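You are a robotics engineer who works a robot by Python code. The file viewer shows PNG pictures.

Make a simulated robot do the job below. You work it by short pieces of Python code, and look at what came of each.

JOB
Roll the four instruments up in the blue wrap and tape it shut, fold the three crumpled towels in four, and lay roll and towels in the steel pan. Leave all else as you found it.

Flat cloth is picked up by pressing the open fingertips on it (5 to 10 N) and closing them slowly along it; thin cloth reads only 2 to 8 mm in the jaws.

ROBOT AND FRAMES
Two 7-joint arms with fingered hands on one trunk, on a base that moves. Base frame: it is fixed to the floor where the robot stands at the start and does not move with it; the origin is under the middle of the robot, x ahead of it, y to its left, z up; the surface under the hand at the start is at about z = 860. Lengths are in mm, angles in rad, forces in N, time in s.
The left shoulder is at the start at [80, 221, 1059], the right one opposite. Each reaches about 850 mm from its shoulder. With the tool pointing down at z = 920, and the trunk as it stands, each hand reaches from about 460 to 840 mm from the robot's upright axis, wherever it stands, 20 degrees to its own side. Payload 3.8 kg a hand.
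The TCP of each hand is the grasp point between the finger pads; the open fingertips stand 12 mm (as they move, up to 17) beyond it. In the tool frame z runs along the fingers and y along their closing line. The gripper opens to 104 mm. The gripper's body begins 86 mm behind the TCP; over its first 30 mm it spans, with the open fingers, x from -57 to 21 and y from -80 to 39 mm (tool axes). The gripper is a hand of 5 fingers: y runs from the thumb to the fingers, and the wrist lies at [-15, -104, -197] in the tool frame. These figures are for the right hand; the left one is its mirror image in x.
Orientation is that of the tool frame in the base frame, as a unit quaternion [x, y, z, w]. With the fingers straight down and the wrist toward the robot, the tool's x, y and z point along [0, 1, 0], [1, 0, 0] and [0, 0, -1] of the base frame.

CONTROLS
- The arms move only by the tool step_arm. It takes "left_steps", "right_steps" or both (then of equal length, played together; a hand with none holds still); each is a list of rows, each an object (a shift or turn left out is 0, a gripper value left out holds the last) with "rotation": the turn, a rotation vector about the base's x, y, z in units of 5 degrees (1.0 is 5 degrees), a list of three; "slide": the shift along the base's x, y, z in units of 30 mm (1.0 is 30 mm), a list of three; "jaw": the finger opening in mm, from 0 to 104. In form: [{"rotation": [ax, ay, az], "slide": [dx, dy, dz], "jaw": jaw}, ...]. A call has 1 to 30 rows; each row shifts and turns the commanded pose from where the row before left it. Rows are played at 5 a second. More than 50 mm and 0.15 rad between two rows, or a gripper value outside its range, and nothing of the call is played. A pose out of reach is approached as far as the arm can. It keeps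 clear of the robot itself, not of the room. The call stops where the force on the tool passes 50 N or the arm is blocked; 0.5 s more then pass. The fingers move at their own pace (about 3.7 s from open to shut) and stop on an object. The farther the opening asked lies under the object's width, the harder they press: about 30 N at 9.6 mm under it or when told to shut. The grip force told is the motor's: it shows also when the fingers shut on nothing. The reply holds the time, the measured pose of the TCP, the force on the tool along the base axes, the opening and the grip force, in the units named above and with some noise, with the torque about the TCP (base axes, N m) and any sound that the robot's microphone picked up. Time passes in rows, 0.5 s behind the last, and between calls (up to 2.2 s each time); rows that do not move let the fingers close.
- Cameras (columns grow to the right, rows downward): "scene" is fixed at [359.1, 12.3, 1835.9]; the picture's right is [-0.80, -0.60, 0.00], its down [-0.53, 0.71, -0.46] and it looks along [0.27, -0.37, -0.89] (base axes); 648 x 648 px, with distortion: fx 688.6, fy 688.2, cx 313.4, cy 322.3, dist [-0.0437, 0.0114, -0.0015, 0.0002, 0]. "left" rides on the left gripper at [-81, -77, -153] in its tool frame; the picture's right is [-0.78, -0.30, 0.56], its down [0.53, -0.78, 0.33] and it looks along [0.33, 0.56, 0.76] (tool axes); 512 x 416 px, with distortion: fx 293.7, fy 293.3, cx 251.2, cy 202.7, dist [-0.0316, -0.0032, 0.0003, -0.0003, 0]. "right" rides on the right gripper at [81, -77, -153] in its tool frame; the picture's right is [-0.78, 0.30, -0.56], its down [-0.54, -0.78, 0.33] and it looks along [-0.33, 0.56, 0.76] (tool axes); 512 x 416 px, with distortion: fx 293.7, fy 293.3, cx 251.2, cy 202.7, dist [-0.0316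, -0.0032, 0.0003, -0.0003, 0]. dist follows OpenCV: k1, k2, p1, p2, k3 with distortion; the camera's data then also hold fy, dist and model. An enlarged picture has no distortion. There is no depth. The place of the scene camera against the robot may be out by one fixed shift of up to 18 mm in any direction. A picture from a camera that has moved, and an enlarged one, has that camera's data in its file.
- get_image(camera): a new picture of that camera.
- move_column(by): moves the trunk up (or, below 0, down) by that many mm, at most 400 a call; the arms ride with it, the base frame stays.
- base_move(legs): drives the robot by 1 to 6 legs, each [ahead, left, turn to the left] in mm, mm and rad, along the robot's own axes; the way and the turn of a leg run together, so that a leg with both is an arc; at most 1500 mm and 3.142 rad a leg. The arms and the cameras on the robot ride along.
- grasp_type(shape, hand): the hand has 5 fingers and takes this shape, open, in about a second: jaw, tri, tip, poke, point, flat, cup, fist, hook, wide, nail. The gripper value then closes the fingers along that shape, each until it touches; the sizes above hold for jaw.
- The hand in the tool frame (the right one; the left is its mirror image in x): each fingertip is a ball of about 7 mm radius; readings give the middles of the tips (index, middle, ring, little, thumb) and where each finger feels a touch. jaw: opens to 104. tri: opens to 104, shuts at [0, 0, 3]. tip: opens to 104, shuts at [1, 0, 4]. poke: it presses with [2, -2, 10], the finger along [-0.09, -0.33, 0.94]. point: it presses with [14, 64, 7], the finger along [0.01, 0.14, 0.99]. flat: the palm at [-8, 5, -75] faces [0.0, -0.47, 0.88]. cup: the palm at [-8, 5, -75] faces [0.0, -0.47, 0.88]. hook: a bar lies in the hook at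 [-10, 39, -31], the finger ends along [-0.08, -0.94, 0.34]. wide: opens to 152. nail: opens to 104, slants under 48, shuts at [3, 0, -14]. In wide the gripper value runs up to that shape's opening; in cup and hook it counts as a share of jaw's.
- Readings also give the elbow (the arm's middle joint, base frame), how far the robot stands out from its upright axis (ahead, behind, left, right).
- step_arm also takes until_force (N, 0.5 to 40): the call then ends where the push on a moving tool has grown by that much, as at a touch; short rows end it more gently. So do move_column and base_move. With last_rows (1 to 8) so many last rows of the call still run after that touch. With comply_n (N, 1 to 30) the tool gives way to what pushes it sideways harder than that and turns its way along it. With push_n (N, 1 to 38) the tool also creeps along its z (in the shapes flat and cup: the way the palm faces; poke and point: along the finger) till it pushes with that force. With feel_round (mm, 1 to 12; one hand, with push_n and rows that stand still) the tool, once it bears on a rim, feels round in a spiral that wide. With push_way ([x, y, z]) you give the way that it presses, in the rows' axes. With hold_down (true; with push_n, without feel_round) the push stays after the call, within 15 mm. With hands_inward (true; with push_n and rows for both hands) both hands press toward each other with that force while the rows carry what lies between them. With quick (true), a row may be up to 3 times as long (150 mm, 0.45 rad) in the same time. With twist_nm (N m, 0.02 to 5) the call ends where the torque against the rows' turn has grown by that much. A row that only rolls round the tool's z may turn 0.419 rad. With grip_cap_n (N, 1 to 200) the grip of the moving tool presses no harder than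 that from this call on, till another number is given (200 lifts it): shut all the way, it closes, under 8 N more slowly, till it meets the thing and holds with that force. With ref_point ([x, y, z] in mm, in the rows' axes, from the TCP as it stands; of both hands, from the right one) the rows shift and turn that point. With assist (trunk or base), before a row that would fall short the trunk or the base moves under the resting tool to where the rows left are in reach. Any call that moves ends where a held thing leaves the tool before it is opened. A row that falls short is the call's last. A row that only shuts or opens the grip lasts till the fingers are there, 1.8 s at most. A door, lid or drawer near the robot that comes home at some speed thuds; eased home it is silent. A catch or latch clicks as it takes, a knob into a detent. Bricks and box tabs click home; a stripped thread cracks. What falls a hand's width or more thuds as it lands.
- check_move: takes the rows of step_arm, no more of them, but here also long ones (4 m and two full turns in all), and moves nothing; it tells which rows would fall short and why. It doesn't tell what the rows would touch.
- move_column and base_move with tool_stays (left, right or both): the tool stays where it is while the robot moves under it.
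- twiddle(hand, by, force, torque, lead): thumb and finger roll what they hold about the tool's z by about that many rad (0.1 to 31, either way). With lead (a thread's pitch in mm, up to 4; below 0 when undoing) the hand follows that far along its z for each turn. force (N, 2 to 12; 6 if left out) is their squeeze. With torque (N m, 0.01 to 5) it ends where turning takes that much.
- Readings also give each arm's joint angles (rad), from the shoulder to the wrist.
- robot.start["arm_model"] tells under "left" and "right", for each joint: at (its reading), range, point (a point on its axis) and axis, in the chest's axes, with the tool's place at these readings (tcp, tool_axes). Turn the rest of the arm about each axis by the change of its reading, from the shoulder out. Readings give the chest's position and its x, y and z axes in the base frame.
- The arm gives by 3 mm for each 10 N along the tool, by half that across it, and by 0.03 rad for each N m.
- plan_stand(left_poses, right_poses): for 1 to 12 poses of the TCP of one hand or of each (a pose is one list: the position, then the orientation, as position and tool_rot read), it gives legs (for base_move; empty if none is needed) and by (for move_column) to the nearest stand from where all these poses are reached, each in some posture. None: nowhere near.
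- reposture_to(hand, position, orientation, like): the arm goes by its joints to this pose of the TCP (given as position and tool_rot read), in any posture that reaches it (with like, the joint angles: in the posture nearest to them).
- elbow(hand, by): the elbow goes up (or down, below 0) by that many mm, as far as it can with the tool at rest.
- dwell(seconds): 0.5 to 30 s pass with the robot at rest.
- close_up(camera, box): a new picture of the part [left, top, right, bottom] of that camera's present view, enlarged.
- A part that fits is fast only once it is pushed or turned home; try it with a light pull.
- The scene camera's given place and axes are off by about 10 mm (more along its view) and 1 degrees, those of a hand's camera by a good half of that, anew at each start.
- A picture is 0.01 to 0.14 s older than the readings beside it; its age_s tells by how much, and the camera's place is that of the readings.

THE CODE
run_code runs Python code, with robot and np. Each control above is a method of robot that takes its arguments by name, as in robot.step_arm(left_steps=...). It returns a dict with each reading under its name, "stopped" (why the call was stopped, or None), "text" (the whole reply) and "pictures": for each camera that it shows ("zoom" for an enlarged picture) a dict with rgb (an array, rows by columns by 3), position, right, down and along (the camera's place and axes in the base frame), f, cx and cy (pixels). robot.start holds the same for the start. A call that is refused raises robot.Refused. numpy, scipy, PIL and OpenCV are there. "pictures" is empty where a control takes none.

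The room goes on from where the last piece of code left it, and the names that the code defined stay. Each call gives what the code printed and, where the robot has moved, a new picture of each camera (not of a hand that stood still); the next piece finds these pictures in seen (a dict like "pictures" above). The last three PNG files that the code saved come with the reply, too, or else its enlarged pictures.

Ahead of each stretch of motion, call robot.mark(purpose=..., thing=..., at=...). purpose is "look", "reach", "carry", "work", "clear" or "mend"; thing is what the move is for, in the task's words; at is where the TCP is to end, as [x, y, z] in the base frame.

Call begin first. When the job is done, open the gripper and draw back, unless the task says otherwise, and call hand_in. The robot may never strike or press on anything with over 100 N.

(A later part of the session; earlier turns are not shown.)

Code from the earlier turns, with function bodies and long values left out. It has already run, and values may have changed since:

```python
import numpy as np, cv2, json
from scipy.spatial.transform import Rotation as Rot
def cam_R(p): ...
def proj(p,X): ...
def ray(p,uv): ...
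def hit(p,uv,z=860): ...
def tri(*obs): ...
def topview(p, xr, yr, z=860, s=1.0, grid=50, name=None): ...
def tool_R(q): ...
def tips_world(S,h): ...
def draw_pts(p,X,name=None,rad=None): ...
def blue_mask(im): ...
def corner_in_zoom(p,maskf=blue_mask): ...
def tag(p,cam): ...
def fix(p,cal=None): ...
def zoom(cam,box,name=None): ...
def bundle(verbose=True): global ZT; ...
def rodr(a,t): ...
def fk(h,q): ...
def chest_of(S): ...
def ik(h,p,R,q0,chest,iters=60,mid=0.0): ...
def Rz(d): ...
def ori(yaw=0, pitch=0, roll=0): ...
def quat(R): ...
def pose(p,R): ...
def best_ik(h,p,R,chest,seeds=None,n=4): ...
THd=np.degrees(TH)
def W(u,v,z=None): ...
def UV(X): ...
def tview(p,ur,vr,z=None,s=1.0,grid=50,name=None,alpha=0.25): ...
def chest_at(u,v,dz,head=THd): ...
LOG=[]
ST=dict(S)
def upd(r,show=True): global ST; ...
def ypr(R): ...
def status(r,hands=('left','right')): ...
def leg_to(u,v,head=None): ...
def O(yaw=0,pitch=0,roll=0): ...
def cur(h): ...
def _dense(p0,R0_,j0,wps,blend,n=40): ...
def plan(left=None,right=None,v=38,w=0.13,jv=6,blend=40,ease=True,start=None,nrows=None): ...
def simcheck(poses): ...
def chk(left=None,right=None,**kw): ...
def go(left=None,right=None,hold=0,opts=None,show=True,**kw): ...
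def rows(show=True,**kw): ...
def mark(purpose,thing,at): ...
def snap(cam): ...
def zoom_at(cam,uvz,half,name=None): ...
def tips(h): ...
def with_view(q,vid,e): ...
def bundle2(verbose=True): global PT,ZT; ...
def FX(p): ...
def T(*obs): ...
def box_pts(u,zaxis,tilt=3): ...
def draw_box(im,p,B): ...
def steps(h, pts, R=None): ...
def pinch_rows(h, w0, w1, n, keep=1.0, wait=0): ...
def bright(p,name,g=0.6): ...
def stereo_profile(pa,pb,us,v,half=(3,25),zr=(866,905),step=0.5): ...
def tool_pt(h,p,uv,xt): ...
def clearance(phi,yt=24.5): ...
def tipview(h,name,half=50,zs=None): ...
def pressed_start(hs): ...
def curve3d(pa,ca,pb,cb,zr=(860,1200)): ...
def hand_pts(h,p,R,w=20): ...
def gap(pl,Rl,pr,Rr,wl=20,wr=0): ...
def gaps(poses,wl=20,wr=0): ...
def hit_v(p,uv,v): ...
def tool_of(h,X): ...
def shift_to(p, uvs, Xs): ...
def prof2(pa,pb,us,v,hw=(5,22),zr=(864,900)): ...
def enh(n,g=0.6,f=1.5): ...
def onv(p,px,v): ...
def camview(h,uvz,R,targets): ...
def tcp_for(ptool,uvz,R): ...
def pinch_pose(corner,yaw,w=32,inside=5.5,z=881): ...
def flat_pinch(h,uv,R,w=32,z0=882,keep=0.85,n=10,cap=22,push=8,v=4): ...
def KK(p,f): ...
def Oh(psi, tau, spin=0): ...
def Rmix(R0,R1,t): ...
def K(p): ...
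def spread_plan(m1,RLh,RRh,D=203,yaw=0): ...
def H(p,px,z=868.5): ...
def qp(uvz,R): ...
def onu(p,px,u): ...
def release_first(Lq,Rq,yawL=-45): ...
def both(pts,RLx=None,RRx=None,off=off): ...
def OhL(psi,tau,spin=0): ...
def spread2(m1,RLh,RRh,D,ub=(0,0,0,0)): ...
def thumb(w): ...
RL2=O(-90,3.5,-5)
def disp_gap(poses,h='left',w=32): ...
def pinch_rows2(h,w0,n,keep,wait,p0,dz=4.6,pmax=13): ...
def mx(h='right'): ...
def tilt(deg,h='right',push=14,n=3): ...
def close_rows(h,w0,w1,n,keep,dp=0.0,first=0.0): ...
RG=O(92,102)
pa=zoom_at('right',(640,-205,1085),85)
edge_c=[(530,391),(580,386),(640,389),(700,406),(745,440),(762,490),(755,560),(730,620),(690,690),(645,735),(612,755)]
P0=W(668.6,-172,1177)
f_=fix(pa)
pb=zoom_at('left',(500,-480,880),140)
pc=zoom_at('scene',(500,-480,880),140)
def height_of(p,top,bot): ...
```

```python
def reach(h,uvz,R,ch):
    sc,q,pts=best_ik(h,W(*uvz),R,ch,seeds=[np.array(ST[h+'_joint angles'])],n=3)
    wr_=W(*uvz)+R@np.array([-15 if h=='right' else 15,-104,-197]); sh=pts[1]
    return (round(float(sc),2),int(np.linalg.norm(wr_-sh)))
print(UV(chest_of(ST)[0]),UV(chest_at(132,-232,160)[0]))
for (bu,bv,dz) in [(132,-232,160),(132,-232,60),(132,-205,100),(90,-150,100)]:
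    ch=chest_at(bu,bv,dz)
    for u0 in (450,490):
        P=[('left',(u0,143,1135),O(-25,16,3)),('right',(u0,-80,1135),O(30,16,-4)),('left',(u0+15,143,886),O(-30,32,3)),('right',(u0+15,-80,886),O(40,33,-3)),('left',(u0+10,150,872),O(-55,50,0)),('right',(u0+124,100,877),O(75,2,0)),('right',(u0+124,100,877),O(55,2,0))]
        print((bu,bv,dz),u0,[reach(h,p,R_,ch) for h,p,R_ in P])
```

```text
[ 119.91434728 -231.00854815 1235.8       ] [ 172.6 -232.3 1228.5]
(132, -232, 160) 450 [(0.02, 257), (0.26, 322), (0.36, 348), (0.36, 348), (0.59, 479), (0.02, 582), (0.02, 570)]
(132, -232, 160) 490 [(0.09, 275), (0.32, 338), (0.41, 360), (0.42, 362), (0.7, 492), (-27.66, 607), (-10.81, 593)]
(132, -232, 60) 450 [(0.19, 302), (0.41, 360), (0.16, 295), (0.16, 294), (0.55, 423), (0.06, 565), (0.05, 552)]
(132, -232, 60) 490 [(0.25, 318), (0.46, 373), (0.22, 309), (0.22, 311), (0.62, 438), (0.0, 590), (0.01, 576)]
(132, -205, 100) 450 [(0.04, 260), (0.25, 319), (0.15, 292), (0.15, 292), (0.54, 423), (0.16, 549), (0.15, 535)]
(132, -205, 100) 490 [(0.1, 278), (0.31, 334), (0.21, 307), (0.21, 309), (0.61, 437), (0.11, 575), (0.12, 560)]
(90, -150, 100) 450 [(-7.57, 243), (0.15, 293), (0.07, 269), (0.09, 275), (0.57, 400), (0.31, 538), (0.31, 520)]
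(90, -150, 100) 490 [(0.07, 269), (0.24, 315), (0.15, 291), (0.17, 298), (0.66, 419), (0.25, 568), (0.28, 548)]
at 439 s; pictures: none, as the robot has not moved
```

```python
last=None
for l in LOG:
    if 'chest position' in l:
        x,y,a=l['robot x, y, heading']; c=np.array(l['chest position']); d=c[:2]-[x,y]; fw=d@[np.cos(a),np.sin(a)]
        key=(round(fw/6),round(c[2]/8),round(x/10),round(y/10))
        if key!=last: print(l['t'],'base',UV([x,y,0])[:2].round(),'fw',round(fw),'z',c[2],'axis z',np.round(l['chest axes'][0],2),l['trunk travel left (down, up)']); last=key
print(ST['stands out'])
```

```text
5.7 base [ -51. -229.] fw 42 z 1068.2 axis z [ 0.96  0.09 -0.25] [-147.0, 310.0]
9.8 base [ -51. -229.] fw -26 z 1315.9 axis z [ 1.    0.09 -0.01] [-387.0, 70.0]
12.7 base [ -51. -229.] fw -25 z 1316.5 axis z [ 1.    0.09 -0.01] [-387.0, 70.0]
82.8 base [  60. -229.] fw -28 z 1317.7 axis z [ 1.    0.09 -0.01] [-388.0, 69.0]
284.2 base [ 132. -233.] fw -27 z 1318.0 axis z [ 1.    0.09 -0.01] [-388.0, 68.0]
286.0 base [ 132. -233.] fw -12 z 1237.0 axis z [ 0.99  0.09 -0.06] [-308.0, 148.0]
309.6 base [ 132. -233.] fw -12 z 1236.0 axis z [ 0.99  0.09 -0.06] [-308.0, 148.0]
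321.4 base [ 132. -233.] fw -12 z 1236.3 axis z [ 0.99  0.09 -0.06] [-307.0, 149.0]
334.0 base [ 132. -233.] fw -12 z 1235.7 axis z [ 0.99  0.09 -0.06] [-307.0, 149.0]
338.2 base [ 132. -233.] fw -12 z 1236.2 axis z [ 0.99  0.09 -0.06] [-307.0, 149.0]
341.5 base [ 132. -233.] fw -12 z 1236.0 axis z [ 0.99  0.09 -0.06] [-307.0, 149.0]
346.8 base [ 132. -233.] fw -12 z 1236.4 axis z [ 0.99  0.09 -0.06] [-307.0, 149.0]
353.7 base [ 132. -233.] fw -12 z 1235.7 axis z [ 0.99  0.09 -0.06] [-307.0, 149.0]
386.6 base [ 132. -233.] fw -12 z 1236.1 axis z [ 0.99  0.09 -0.06] [-307.0, 150.0]
394.6 base [ 132. -233.] fw -12 z 1235.8 axis z [ 0.99  0.09 -0.06] [-307.0, 150.0]
422.9 base [ 132. -233.] fw -13 z 1236.1 axis z [ 0.99  0.09 -0.06] [-307.0, 150.0]
423.9 base [ 132. -233.] fw -13 z 1236.0 axis z [ 0.99  0.09 -0.06] [-307.0, 150.0]
425.0 base [ 132. -233.] fw -13 z 1236.1 axis z [ 0.99  0.09 -0.06] [-307.0, 150.0]
430.5 base [ 132. -233.] fw -13 z 1236.0 axis z [ 0.99  0.09 -0.06] [-307.0, 150.0]
[620.0, 370.0, 380.0, 340.0]
at 439 s; pictures: none, as the robot has not moved
```

```python
def chest_true(u,v,z,head=0):
    fw=np.interp(z,[1068,1236,1318],[42,-12,-27]); bow=np.arcsin(np.interp(z,[1068,1236,1318],[0.25,0.06,0.01]))
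    Rh=Rz(THd+head); c=W(u,v,z)+Rh@np.array([fw,0,0]); A=Rh@Rot.from_euler('y',bow).as_matrix()
    c0=chest_of(ST); 
    return (c,A if np.abs(c0[1]-Rz(THd)@Rot.from_euler('y',0.06).as_matrix()).max()<0.03 else A.T)
print(np.round(chest_true(132,-232,1236)[1],3),np.round(chest_of(ST)[1],3))
for (bu,bv,cz,hd) in [(132,-232,1236,0),(132,-205,1236,0),(132,-205,1180,0),(110,-170,1236,0),(110,-205,1236,12)]:
    ch=chest_true(bu,bv,cz,hd)
    for u0 in (420,450):
        P=[('left',(u0,143,1135),O(-25,16,3)),('right',(u0,-80,1135),O(30,16,-4)),('left',(u0+15,143,886),O(-30,32,3)),('right',(u0+15,-80,886),O(40,33,-3)),('left',(u0+10,150,872),O(-55,50,0)),('right',(u0+124,100,877),O(75,2,0)),('right',(u0+124,100,877),O(55,2,0))]
        print((bu,bv,cz,hd),u0,[reach(h,p,R_,ch) for h,p,R_ in P])
```

```text
[[ 0.994 -0.086  0.06 ]
 [ 0.086  0.996  0.005]
 [-0.06   0.     0.998]] [[ 0.994 -0.088  0.06 ]
 [ 0.088  0.996  0.005]
 [-0.06   0.     0.998]]
(132, -232, 1236, 0) 420 [(0.04, 262), (0.28, 327), (0.42, 363), (0.43, 365), (0.53, 494), (-6.14, 599), (-3.15, 586)]
(132, -232, 1236, 0) 450 [(0.1, 277), (0.33, 339), (0.46, 374), (0.47, 376), (0.62, 505), (-35.42, 618), (-43.29, 603)]
(132, -205, 1236, 0) 420 [(-11.97, 239), (0.19, 302), (0.35, 345), (0.36, 347), (0.5, 476), (0.1, 579), (0.1, 565)]
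(132, -205, 1236, 0) 450 [(0.02, 256), (0.24, 316), (0.39, 356), (0.41, 359), (0.58, 487), (0.03, 599), (0.06, 583)]
(132, -205, 1180, 0) 420 [(0.01, 253), (0.23, 313), (0.19, 302), (0.19, 303), (0.48, 433), (0.15, 554), (0.14, 540)]
(132, -205, 1180, 0) 450 [(0.06, 267), (0.27, 325), (0.23, 313), (0.24, 315), (0.53, 444), (0.11, 574), (0.12, 558)]
(110, -170, 1236, 0) 420 [(-28.05, 225), (0.12, 283), (0.3, 331), (0.32, 336), (0.56, 461), (0.21, 570), (0.21, 553)]
(110, -170, 1236, 0) 450 [(-5.31, 245), (0.18, 300), (0.35, 344), (0.37, 350), (0.63, 474), (0.14, 591), (0.17, 573)]
(110, -205, 1236, 12) 420 [(0.11, 280), (0.12, 284), (0.46, 372), (0.3, 333), (0.81, 502), (0.36, 557), (0.35, 543)]
(110, -205, 1236, 12) 450 [(0.19, 301), (0.17, 296), (0.52, 387), (0.34, 343), (0.8, 516), (0.32, 576), (0.33, 561)]
at 439 s; pictures: none, as the robot has not moved
```

```python
mark('mend','white towel',(612,-211,1102))
pts=[((624,-256,1099),None),((616,-245,1100),None),((612.5,-232,1101),None),((612,-221,1101),None),((612,-215,1102),35)]
pts+=[((612,-213.5+0.5*i,1102+0.2*i),w_) for i,w_ in enumerate([29,23,17,11,5,0])]
r=rows(right_steps=steps('right',pts,RG)+[{}],grip_cap_n=20)
pa=zoom_at('right',(620,-210,1100),75); bright(pa,'a.png',0.75)
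pc=zoom_at('scene',(625,-205,1105),80); bright(pc,'c.png',0.9)
print(tips('right'))
```

```text
t 443.3 stopped: None
  right uvz [ 612.4 -211.5 1103.2] ypr [ -88.4   77.8 -179.5] F [-0.7, -1.0, -1.2] w 5.9 gf 19.8 q [ 0.53  0.1  -0.37  1.16  2.69 -1.4  -1.77]
  extra {"right joints allow a turn about the tool's z of": [4.712, -1.396]}
[[ 606.7 -211.5 1115.1]
 [ 623.7 -209.2 1110.8]
 [ 640.2 -212.  1109. ]
 [ 655.9 -222.8 1109.1]
 [ 611.  -211.7 1101.4]]
at 444 s; pictures: scene, right, a.png, c.png
```

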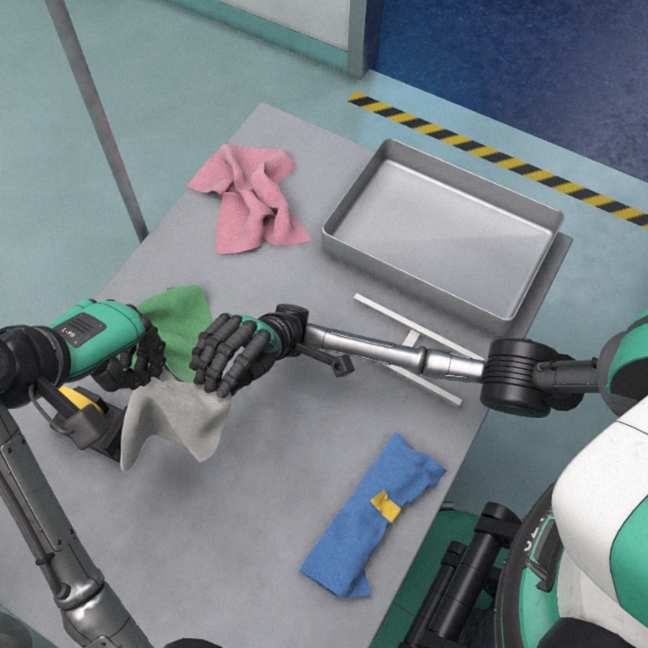

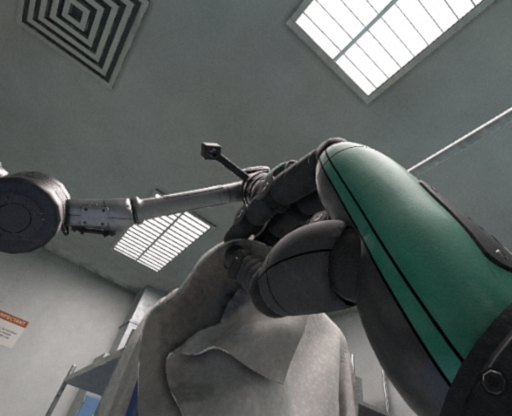

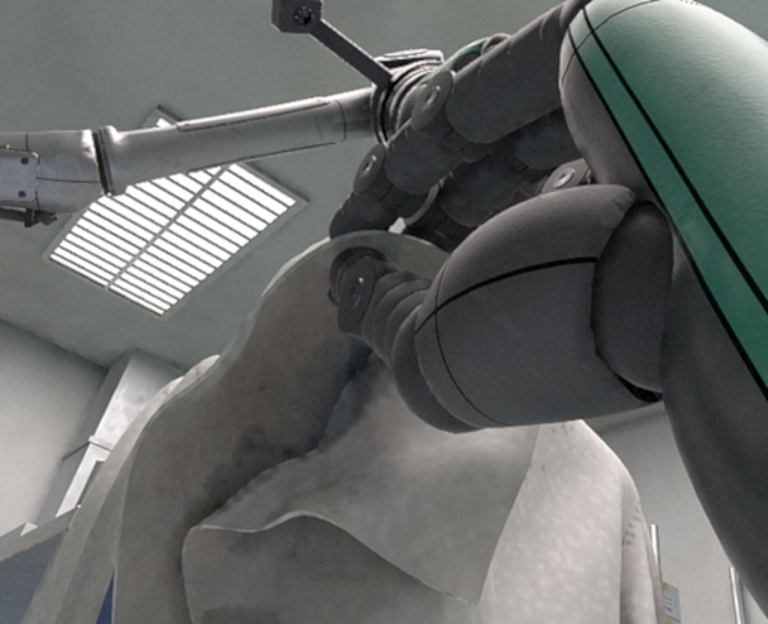

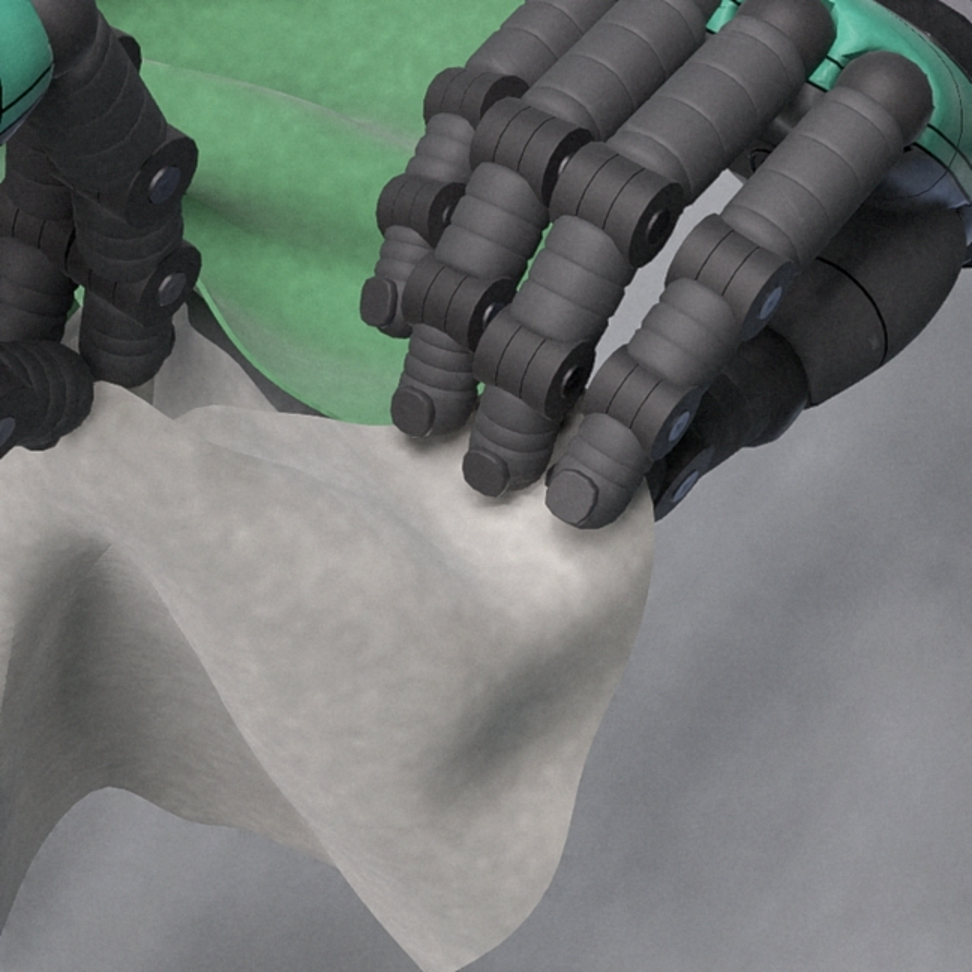

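```python
LW=OhL(-16,25); RH=O(8,32); RGc=cur('right')[1]
wl=[((668,-163,1181),RL2,20),((668,-112,1180),Rmix(RL2,LW,0.15),28),((645,-62,1090),Rmix(RL2,LW,0.55),38),((585,-85,1000),Rmix(RL2,LW,0.9),44),((555,-140,975),LW,46)]
wr=[((612.5,-212,1104),RGc,None),((620,-216,1116),Rmix(RGc,RH,0.15),None),((648,-208,1150),Rmix(RGc,RH,0.6),None),((668,-190,1172),RH,None),((668,-190,1172),RH,None)]
out,poses=plan(wl,wr,v=30,w=0.145,blend=30); print(gaps(poses,40,2)); chk(wl,wr,v=30,w=0.145,blend=30)
```

```text
[50, 50, 51, 52, 53, 61, 71, 77, 82, 84, 86, 89, 95, 102, 110, 118, 126, 128, 100, 79, 69, 71, 82, 97, 98, 98]
 sim left err 0.0 margin 0.1 q [-0.32 -0.02 -0.63  2.25 -1.21 -1.14  2.24] elbow [ 73. -33. 954.]
 sim right err 0.0 margin 0.3 q [ 0.88  0.04 -0.73  1.98 -0.12 -1.58  0.64] elbow [ 389. -445. 1050.]
 rows 25
right hand would fall short: row 18, 19, 20, 21, 22 (row 18: joint 5 at its end (1 is at the shoulder); short by 5.0 mm and 0.087 rad; another posture of the arm reaches the last pose; with assist the robot looks for a place from which the rows are in reach)
left fingertips at the last pose, as now bent (base frame): [[573.0, -81.0, 979.0], [564.0, -85.0, 964.0], [555.0, -87.0, 950.0], [538.0, -81.0, 942.0], [565.0, -94.0, 976.0]]
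right fingertips at the last pose, as now bent (base frame): [[691.0, -124.0, 1174.0], [692.0, -140.0, 1173.0], [691.0, -158.0, 1174.0], [689.0, -174.0, 1185.0], [680.0, -131.0, 1171.0]]
at 445 s; pictures: scene
```

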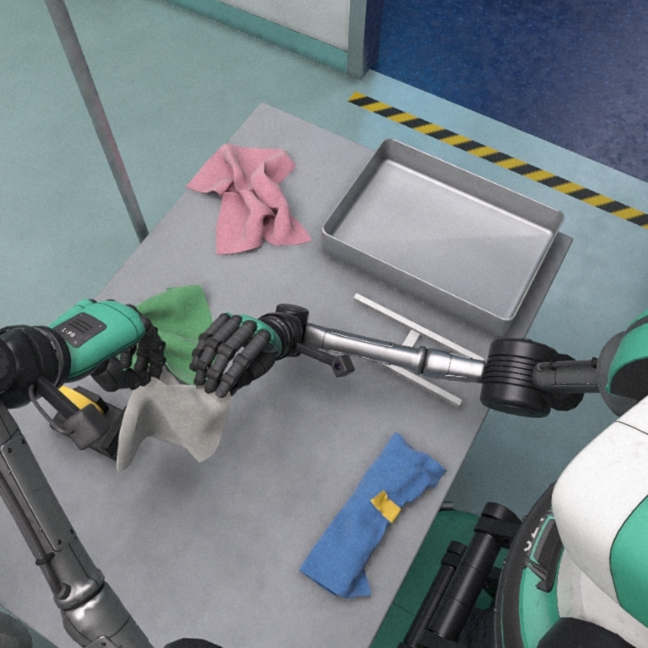

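```python
for nm,(Ra,Rb) in {'pitch first':(O(92,85),O(75,35)),'mid':(O(90,88),O(55,42)),'low':(O(92,80),O(70,20))}.items():
    wr=[((612.5,-212,1104),RGc,None),((620,-216,1116),Ra,None),((648,-208,1150),Rb,None),((668,-190,1172),RH,None),((668,-190,1172),RH,None)]
    out,poses=plan(wl,wr,v=30,w=0.145,blend=30); print(nm,min(gaps(poses,40,2)),len(out['left_steps']))
    if len(out['left_steps'])>30: out,_=plan(wl,wr,v=30,w=0.145,blend=30,nrows=30)
    print(robot.check_move(**out)['text'].split('\n')[0])
    q=np.array(ST['right_joint angles']); ch=chest_of(ST); Q=[]
    for p_,R_ in zip(*poses['right']):
        q,e,m,pts=ik('right',p_,R_.as_matrix(),q,ch,iters=25,mid=0.05); Q.append(q[4:].round(1).tolist())
    print(Q[::3])
```

```text
pitch first 50 26
every row is in reach
[[2.5, -1.4, -1.7], [2.4, -1.5, -1.6], [2.2, -1.4, -1.5], [2.0, -1.3, -1.2], [1.7, -1.1, -0.9], [1.5, -1.2, -0.6], [0.9, -1.0, 0.1], [0.3, -1.3, 0.6], [0.1, -1.6, 0.9]]
mid 50 25
every row is in reach
[[2.5, -1.4, -1.7], [2.4, -1.5, -1.6], [2.2, -1.4, -1.5], [2.0, -1.1, -1.3], [1.6, -0.9, -0.8], [1.0, -0.9, -0.2], [0.5, -1.1, 0.3], [0.1, -1.4, 0.6], [-0.0, -1.6, 0.8]]
low 50 26
every row is in reach
[[2.5, -1.4, -1.7], [2.4, -1.5, -1.6], [2.2, -1.4, -1.4], [1.9, -1.2, -1.1], [1.6, -1.1, -0.7], [1.4, -1.3, -0.3], [1.0, -1.2, 0.2], [0.4, -1.3, 0.7], [0.2, -1.6, 1.0]]
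at 445 s; pictures: scene
```

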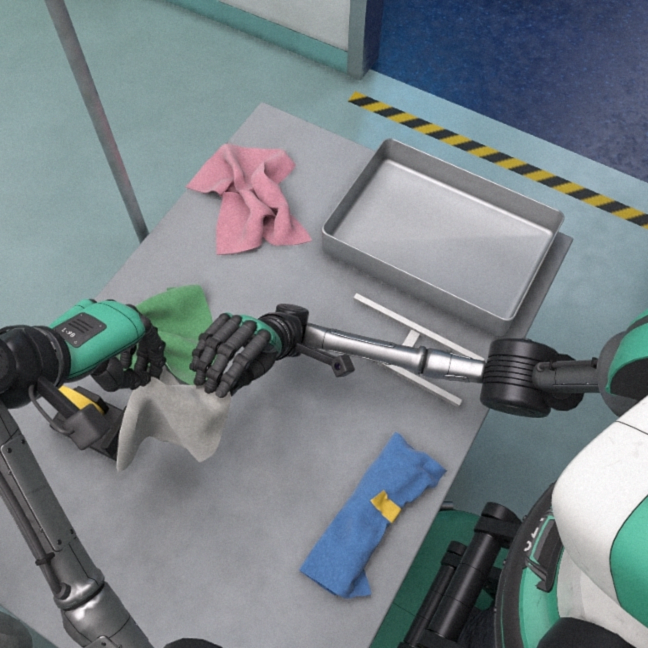

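```python
Ra,Rb=O(92,85),O(68,36)
wr=[((612.5,-212,1104),RGc,None),((620,-216,1116),Ra,None),((648,-208,1150),Rb,None),((668,-190,1172),RH,None),((668,-190,1172),RH,None)]
out,poses=plan(wl,wr,v=30,w=0.145,blend=30); t_=robot.check_move(**out)['text'].split('\n')[0]; print(t_)
if t_.startswith('every'):
    mark('mend','white towel',(668,-190,1172))
    r=go(wl,wr,v=30,w=0.145,blend=30,hold=3)
    pb=zoom_at('left',(620,-190,970),110); bright(pb,'b.png',0.75)
    pc=zoom_at('scene',(630,-180,1000),130); bright(pc,'c.png',0.9)
```

```text
every row is in reach
t 451.8 stopped: None
  left uvz [ 554.7 -140.2  975.3] ypr [ 73.8  -0.3 -65.1] F [1.3, 0.6, -1.7] w 44.9 gf 0.1 q [-0.2   0.14 -0.7   2.26 -1.12 -1.3   2.32]
  right uvz [ 667.7 -189.3 1172.1] ypr [ 7.9 31.8  0.1] F [-0.3, -0.1, -0.7] w 2.0 gf 19.7 q [ 1.26  0.34 -1.07  1.98  0.22 -1.56  1.06]
  extra {'left_mean force': [0.98, 0.52, -1.62], 'right_mean force': [-0.23, -0.2, -0.74], "left joints allow a turn about the tool's z of": [2.793, -0.175], "right joints allow a turn about the tool's z of": [0.698, -4.014]}
at 452 s; pictures: scene, right, left, b.png, c.png
```

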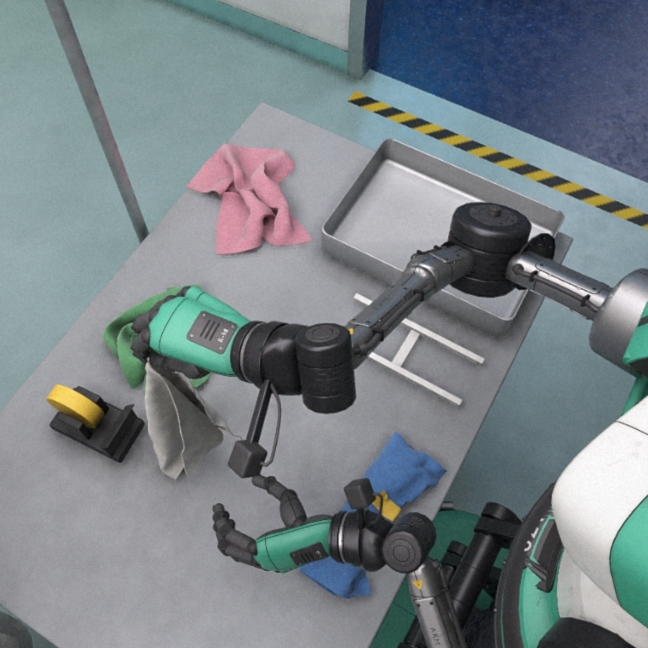

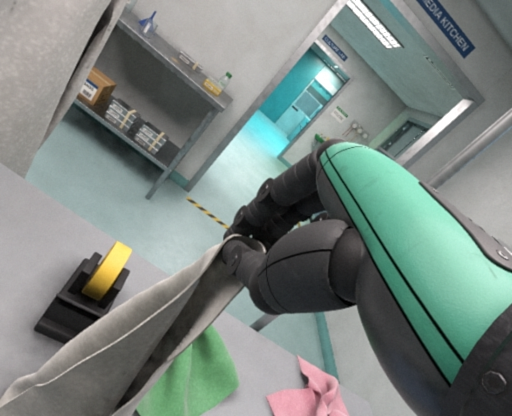

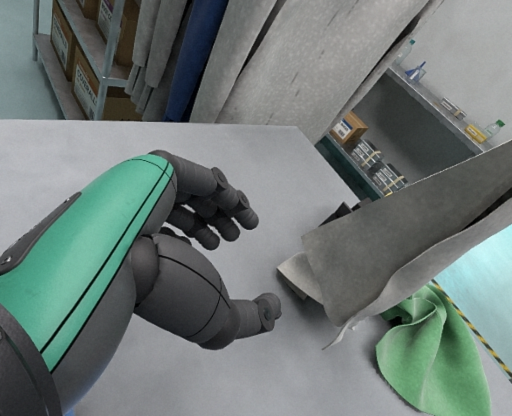

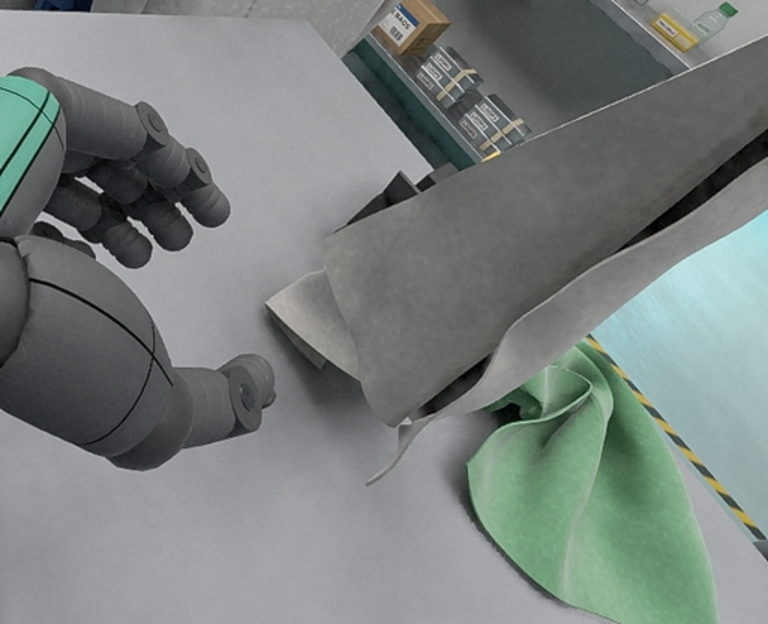

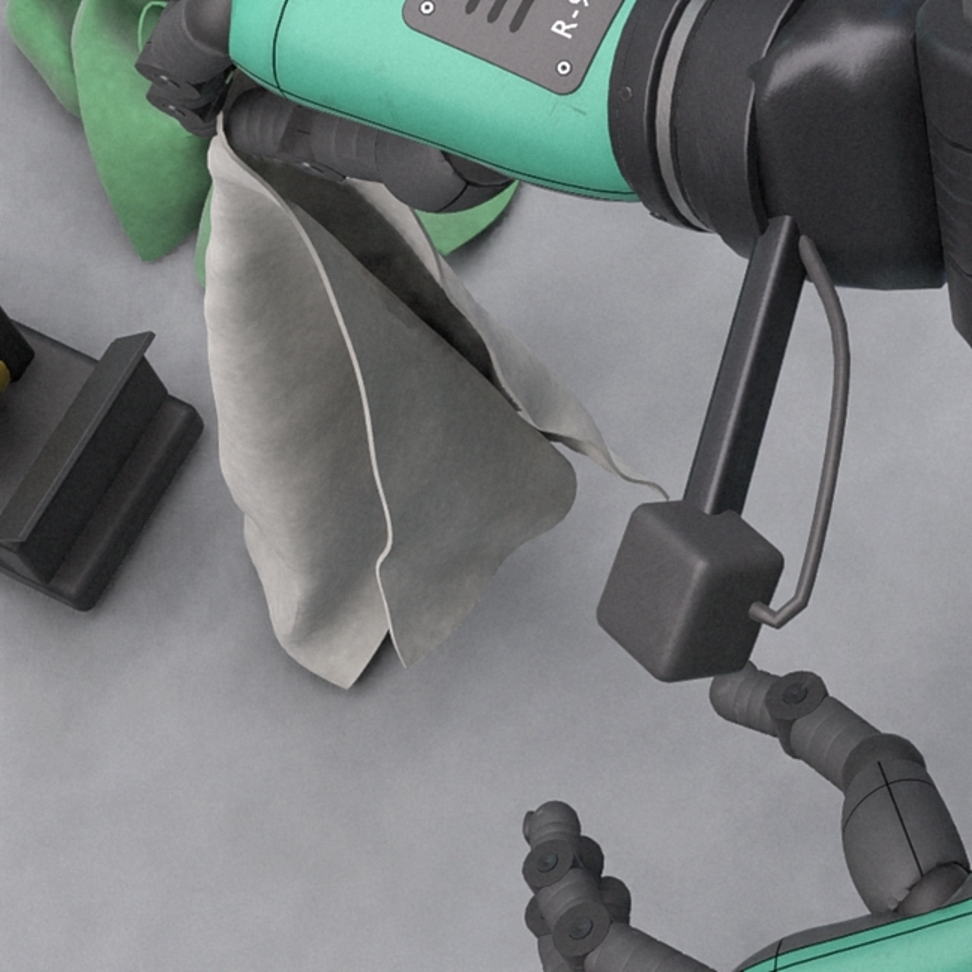

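```python
print('corner',T((pb,K((325,237))),(pc,K((405,668)))))
print('pleat',T((pb,K((395,425))),(pc,K((570,510)))))
print('other',T((pb,K((367,483))),(pc,K((668,498)))))
e3=[(405,668),(440,640),(470,605),(500,562),(540,535),(572,510)]
print(curve3d(pb,[K(p) for p in [(327,275),(340,315),(356,350),(365,395),(385,424)]],pc,[K(p) for p in e3],(900,1020)))
e1=[(405,668),(390,630),(378,570),(389,540),(372,450),(360,380),(330,290)]
print(curve3d(pb,[K(p) for p in [(380,213),(440,182),(500,155),(600,110),(700,62)]],pc,[K(p) for p in e1],(930,1120)))
```

```text
corner (array([ 631.5, -133.3,  963.5]), array([0.9, 0.9]))
pleat (array([ 625.1, -203.4,  941.4]), array([6., 6.]))
other (array([ 604.3, -218. ,  933.4]), array([1.3, 1.3]))
[[ 630.3 -147.   954.     0.5]
 [ 631.2 -163.1  946.5    0.3]
 [ 629.9 -178.2  944.     0.3]
 [ 626.2 -194.5  937.5    0.2]
 [ 626.5 -207.4  937.5   20.7]]
[[ 638.4 -140.6  988.5    0.4]
 [ 637.2 -147.  1017.5    0.2]
 [ 636.9 -153.2 1040.5    0.7]
 [ 639.8 -161.3 1071.     1.7]
 [ 640.6 -167.4 1096.5    3.6]]
at 452 s; pictures: none, as the robot has not moved
```

```python
LG=OhL(-46,24); RH=O(48,32)
wl=[((572,-135,970),LG,46)]; wr=[((668,-190,1172),RH,None)]
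out,poses=plan(wl,wr,v=20,w=0.11); print(gaps(poses,46,2)); t_=robot.check_move(**out)['text'].split('\n')[0]; print(t_)
if t_.startswith('every'):
    mark('reach','white towel',(612,-180,972))
    r=go(wl,wr,v=20,w=0.11,hold=3)
    pb=zoom_at('left',(610,-175,965),75); bright(pb,'b.png',0.75)
    pc=zoom_at('scene',(610,-170,975),80); bright(pc,'c.png',0.9)
    print(tips('left'))
```

```text
[98, 104, 109, 108, 112, 121, 135, 152, 162]
every row is in reach
t 454.8 stopped: None
  left uvz [ 571.8 -134.4  969.4] ypr [ 44.2   0.  -66. ] F [1.6, 0.6, -1.8] w 44.9 gf 0.0 q [-0.18  0.6  -0.49  2.36 -0.48 -0.87  2.21]
  right uvz [ 668.7 -190.6 1172.2] ypr [47.6 32.1 -0.2] F [-0.5, -0.8, -0.7] w 2.0 gf 20.1 q [ 1.22  0.62 -0.95  1.91  0.97 -0.87  0.36]
  extra {'left_mean force': [1.45, 0.41, -1.87], 'right_mean force': [-0.4, -0.7, -0.75], "left joints allow a turn about the tool's z of": [0.698, -1.92], "right joints allow a turn about the tool's z of": [2.618, -3.142]}
[[ 596.5 -118.8  974.1]
 [ 592.5 -112.2  958. ]
 [ 586.7 -106.4  945.2]
 [ 574.5  -92.1  935.1]
 [ 551.8 -156.9  967.9]]
at 455 s; pictures: scene, right, left, b.png, c.png
```

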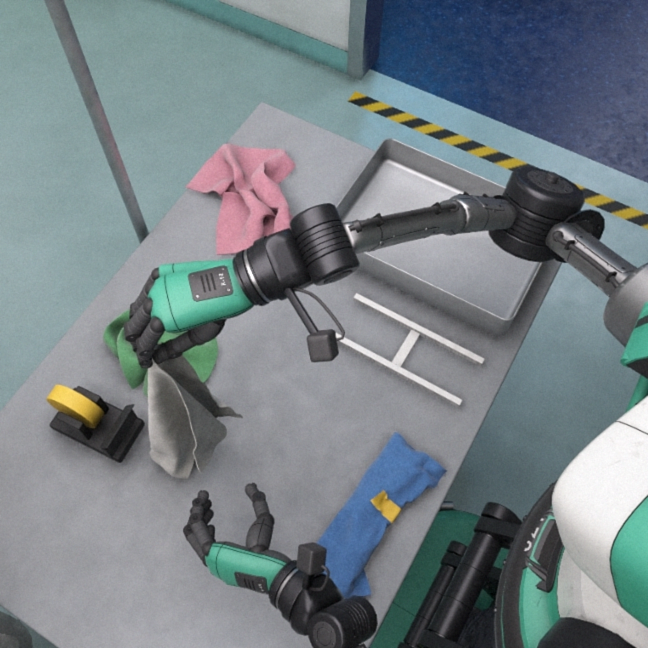

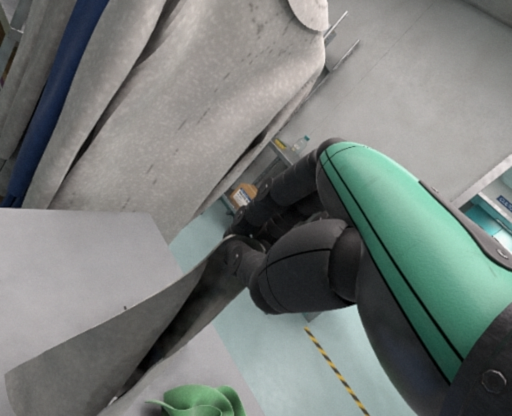

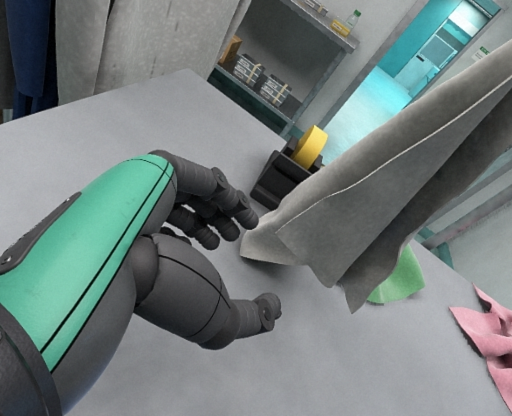

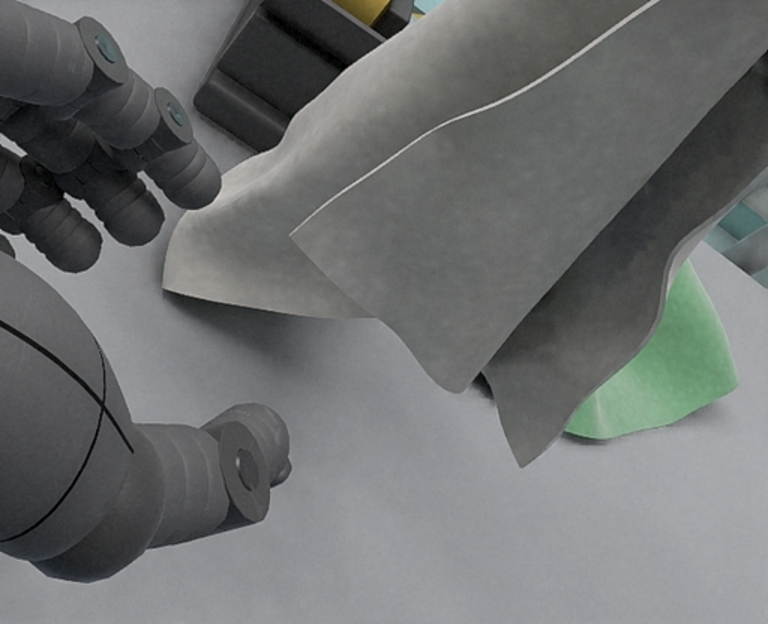

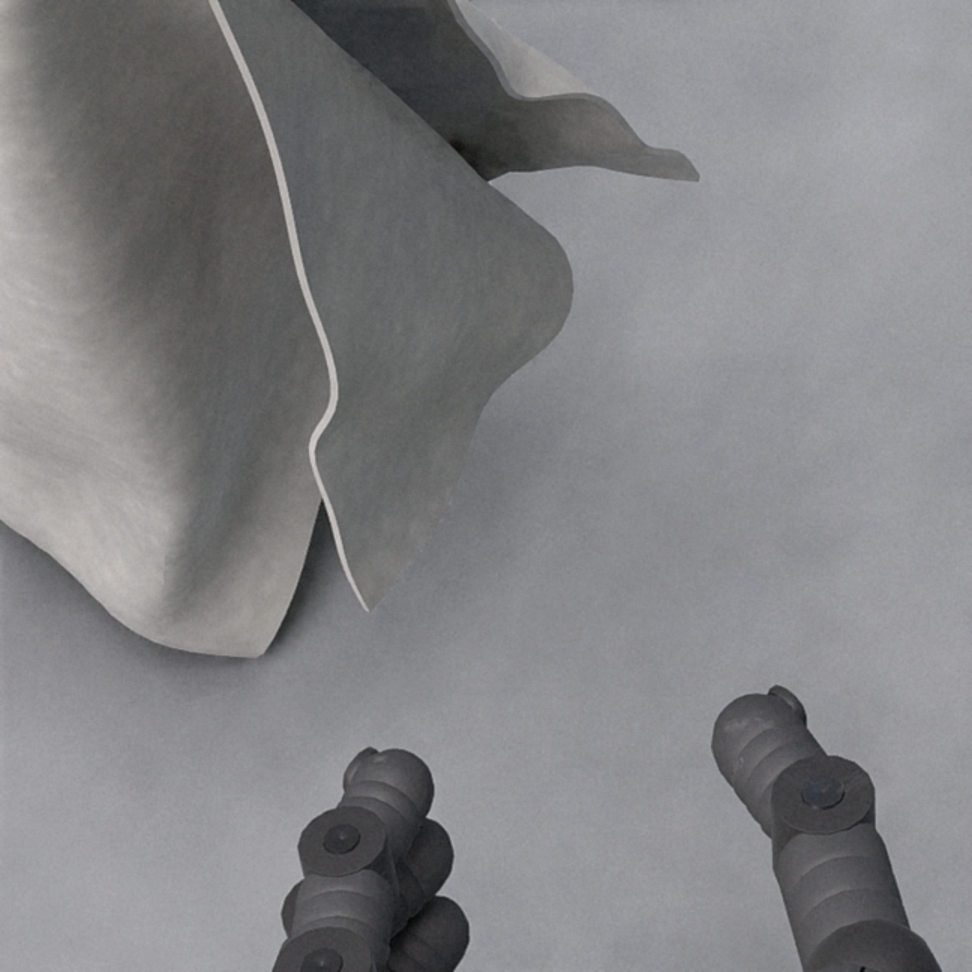

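```python
print('corner',T((pb,K((291,236))),(pc,K((369,611)))))
print('index',T((pb,K((190,178))),(pc,K((392,790)))),tips('left')[0],'thumb',T((pb,K((255,437))),(pc,K((757,738)))),tips('left')[4])
e3=[(369,611),(410,565),(450,500),(485,405),(520,368),(560,330),(572,280)]
print(curve3d(pb,[K(p) for p in [(320,268),(350,298),(380,320),(415,360),(445,388)]],pc,[K(p) for p in e3],(900,1020)))
e1=[(369,611),(345,565),(312,455),(333,400),(325,340),(298,260),(270,140)]
print(curve3d(pb,[K(p) for p in [(330,203),(380,168),(440,125),(500,103),(580,55)]],pc,[K(p) for p in e1],(930,1120)))
```

```text
corner (array([ 619. , -146.9,  958.7]), array([2.2, 2.2]))
index (array([ 593.6, -119.1,  976.1]), array([1., 1.])) [ 596.5 -118.8  974.1] thumb (array([ 548.8, -156.9,  973.4]), array([1.2, 1.2])) [ 551.8 -156.9  967.9]
[[ 619.  -160.4  956.     0.4]
 [ 621.8 -172.7  951.5    0.6]
 [ 625.5 -184.   948.5    0.2]
 [ 625.  -198.8  945.     0.4]
 [ 627.1 -211.6  941.5    0.3]]
[[ 631.4 -152.9  965.5    0.5]
 [ 633.4 -156.1  982.5    0.5]
 [ 629.3 -157.9 1005.     0.4]
 [ 629.8 -163.9 1018.5    1. ]
 [ 633.7 -169.3 1037.     0.6]]
at 455 s; pictures: none, as the robot has not moved
```

```python
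L1=OhL(-60,24)
mark('reach','white towel',(627,-167,965))
pts=[((582,-132,968),42,OhL(-49,24)),((598,-130,967),38,OhL(-54,24)),((613,-137,966),34,OhL(-58,24)),((622,-151,965),30,L1),((626,-163,965),26,L1),((627,-167,965),21,L1)]+[((627,-167,965),w_,L1) for w_ in (16,11,6,0)]
r=rows(left_steps=steps('left',pts)+[{}],grip_cap_n=20)
pb=zoom_at('left',(627,-167,965),55); bright(pb,'b.png',0.75)
pc=zoom_at('scene',(627,-167,965),60); bright(pc,'c.png',0.9)
print(tips('left'))
```

```text
t 459.2 stopped: None
  left uvz [ 627.  -166.7  964.9] ypr [ 29.8  -0.1 -66. ] F [1.4, 0.6, -1.9] w 4.7 gf 20.1 q [ 0.15  0.7  -0.6   2.14 -0.1  -0.66  2.07]
  extra {'left_mean force': [1.46, 0.7, -1.92], 'right_mean force': [-0.31, -0.66, -0.8], "left joints allow a turn about the tool's z of": [5.585, -2.269]}
[[ 638.8 -166.5  968.5]
 [ 631.7 -161.2  954.3]
 [ 625.2 -154.7  939.4]
 [ 618.8 -138.4  930. ]
 [ 625.3 -167.7  964.5]]
at 460 s; pictures: scene, left, b.png, c.png
```

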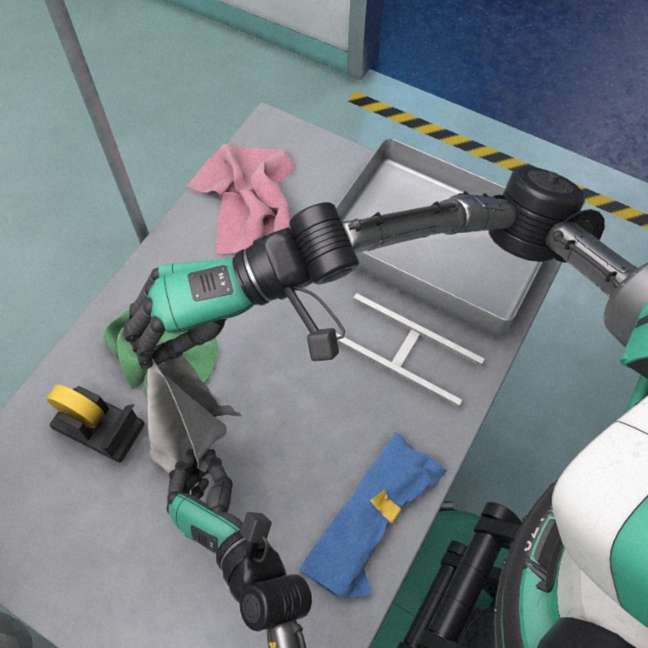

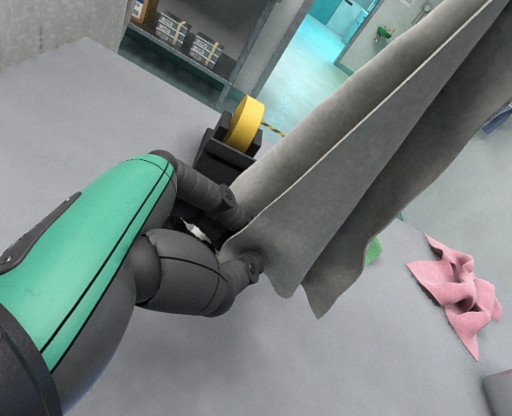

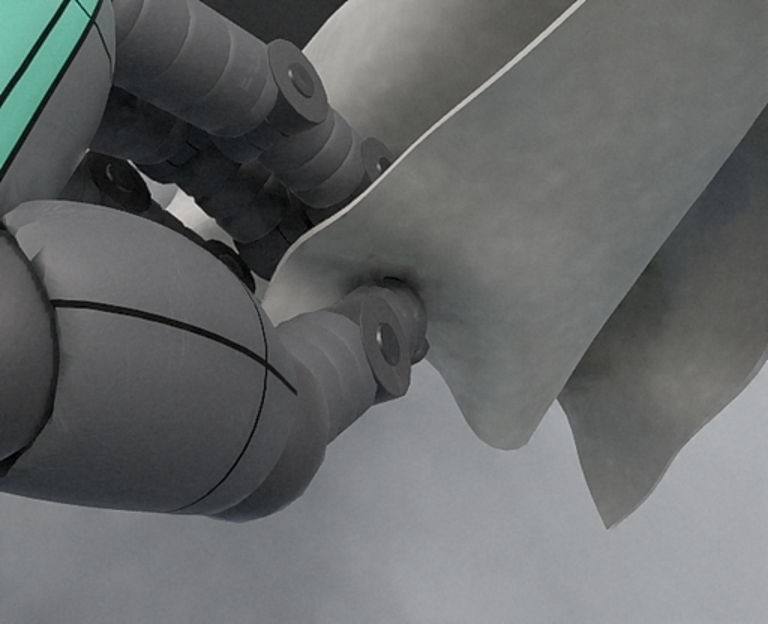

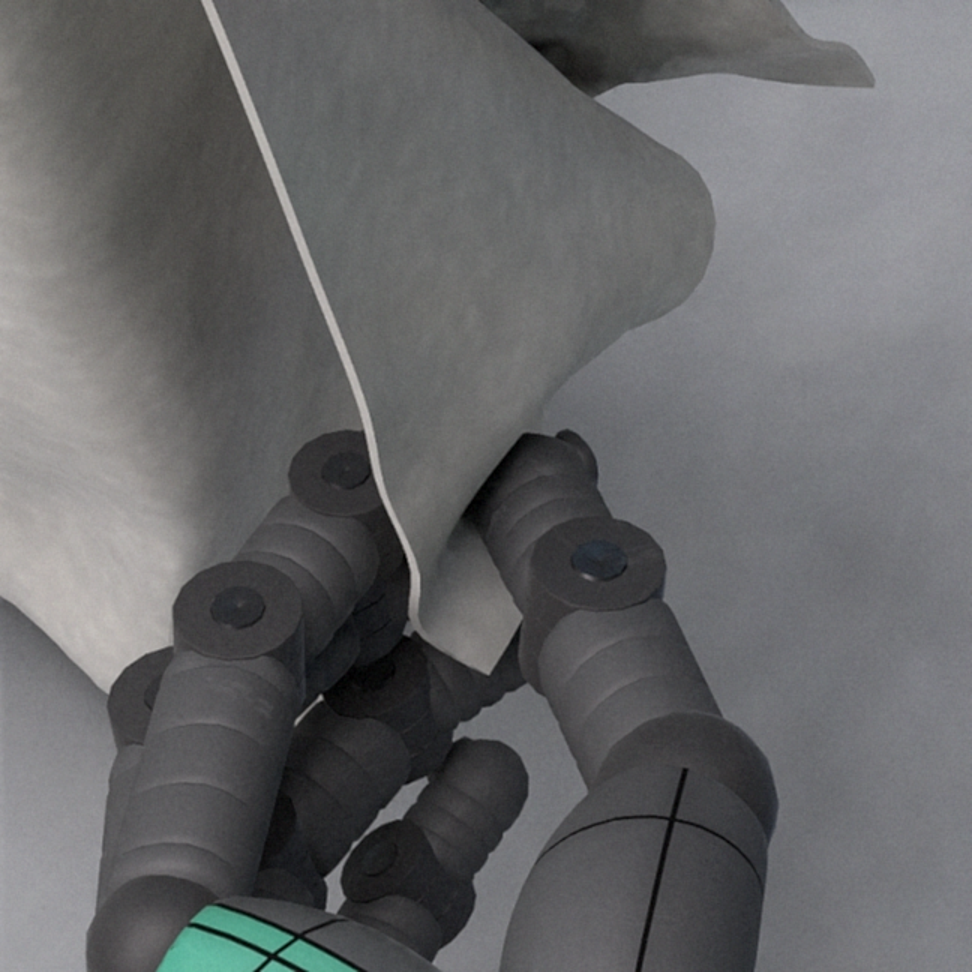

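```python
al=np.radians(10); av=np.array([np.cos(al),np.sin(al),0]); bv=np.array([-np.sin(al),np.cos(al),0])
RLh=O(-18,8,3); RRh=O(28,10,-4); D=220
L0=np.array([592,150,0.]); mid=L0-bv*D/2
wl,wr=spread_plan((mid[0],mid[1],1136),RLh,RRh,D=D,yaw=10)
wl=[(a+[u_,0,0],b,None) for (a,b),u_ in zip(wl,(8,14,10,0))]; wr=[(a+[u_,0,0],b,None) for (a,b),u_ in zip(wr,(0,4,4,0))]
for a,b in zip(wl,wr): print(a[0].round(),b[0].round())
out,poses=plan(wl,wr,v=30); print(gaps(poses,4,2)); print([round(np.linalg.norm(a-b)) for a,b in zip(poses['left'][0],poses['right'][0])]); chk(wl,wr,v=30)
RLf=O(-12,-8,3); RRf=O(28,-8,-3)
def layp(lst,dzL=-5):
    A=[(L0+av*s+[0,0,z_+dzL],Rmix(RLh,RLf,t),None) for s,z_,t in lst]; B=[(L0-bv*D+av*s+[0,0,z_],Rmix(RRh,RRf,t),None) for s,z_,t in lst]; return A,B
lay=[(-6,1126,0),(-28,1100,.15),(-78,1051,.35),(-130,1000,.55),(-112,972,.7),(-78,940,.85),(-52,914,.95)]
wl2,wr2=layp(lay)
chk(wl+wl2,wr+wr2,v=30,blend=25)
```

```text
[ 625.  -76. 1005.] [ 667. -171. 1191.]
[ 620.   10. 1049.] [ 663. -147. 1189.]
[ 608.   86. 1094.] [ 651. -113. 1169.]
[ 592.  150. 1136.] [ 630.  -67. 1136.]
[156, 156, 156, 156, 155, 152, 148, 143, 135, 126, 117, 105, 92, 80, 76]
[213, 211, 209, 209, 210, 210, 210, 211, 211, 212, 213, 214, 215, 217, 220]
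 sim left err 0.0 margin 0.29 q [ 0.66  1.79 -0.45  2.02  1.72 -0.85  0.05] elbow [ 151.  278. 1291.]
 sim right err 0.0 margin 0.49 q [ 1.62  0.09 -1.34  1.57  0.84 -1.39  0.96] elbow [ 453. -448. 1237.]
 rows 14
every row is in reach
left fingertips at the last pose, as now bent (base frame): [[586.0, 192.0, 1133.0], [587.0, 210.0, 1136.0], [588.0, 226.0, 1138.0], [591.0, 241.0, 1151.0], [575.0, 201.0, 1136.0]]
right fingertips at the last pose, as now bent (base frame): [[640.0, -1.0, 1133.0], [644.0, -17.0, 1135.0], [651.0, -34.0, 1139.0], [658.0, -46.0, 1152.0], [632.0, -9.0, 1136.0]]
 sim left err 0.0 margin 0.11 q [ 0.61  1.61 -0.92  2.07  1.15 -0.75  0.41] elbow [ 180.  283. 1232.]
 sim right err 0.0 margin 0.45 q [ 1.38  0.05 -1.63  1.48  0.85 -1.24  1.04] elbow [ 443. -437. 1160.]
 rows 24
every row is in reach
left fingertips at the last pose, as now bent (base frame): [[535.0, 180.0, 904.0], [535.0, 197.0, 907.0], [535.0, 213.0, 910.0], [541.0, 228.0, 923.0], [525.0, 187.0, 910.0]]
right fingertips at the last pose, as now bent (base frame): [[589.0, -15.0, 908.0], [594.0, -31.0, 911.0], [601.0, -47.0, 915.0], [612.0, -57.0, 928.0], [582.0, -23.0, 914.0]]
at 460 s; pictures: scene
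```

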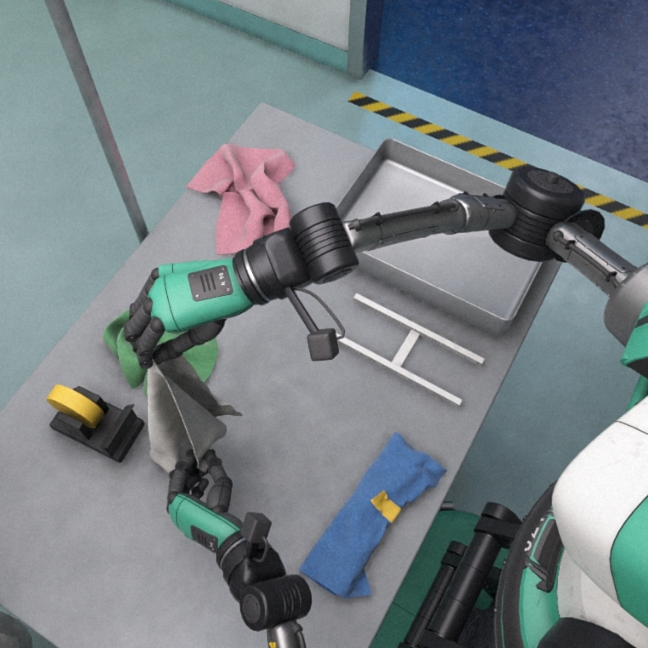

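```python
pr_before=snap('right')
mark('work','white towel',(592,150,1136))
r=go(wl,wr,v=30,hold=2)
pc=zoom_at('scene',(600,30,950),190); bright(pc,'c.png',0.9)
pr=snap('right'); pl=snap('left'); bright(pr,'a.png',0.8); bright(pl,'b.png',0.8)
```

```text
t 463.0 stopped: None
  left uvz [ 592.2  150.1 1136.1] ypr [-18.1   8.    3.5] F [0.8, -2.4, -0.7] w 4.7 gf 20.4 q [ 0.73  1.77 -0.51  2.03  1.69 -0.88  0.05]
  right uvz [ 629.8  -65.4 1136.2] ypr [28.1  9.9 -4. ] F [-1.0, 2.3, 0.1] w 2.0 gf 20.1 q [ 1.49  0.04 -1.2   1.57  0.72 -1.48  0.87]
  extra {'left_mean force': [0.62, -2.17, -0.61], 'right_mean force': [-0.76, 2.38, -0.11], "left joints allow a turn about the tool's z of": [2.967, -1.396], "right joints allow a turn about the tool's z of": [1.222, -1.92]}
at 464 s; pictures: scene, right, left, c.png, a.png, b.png
```

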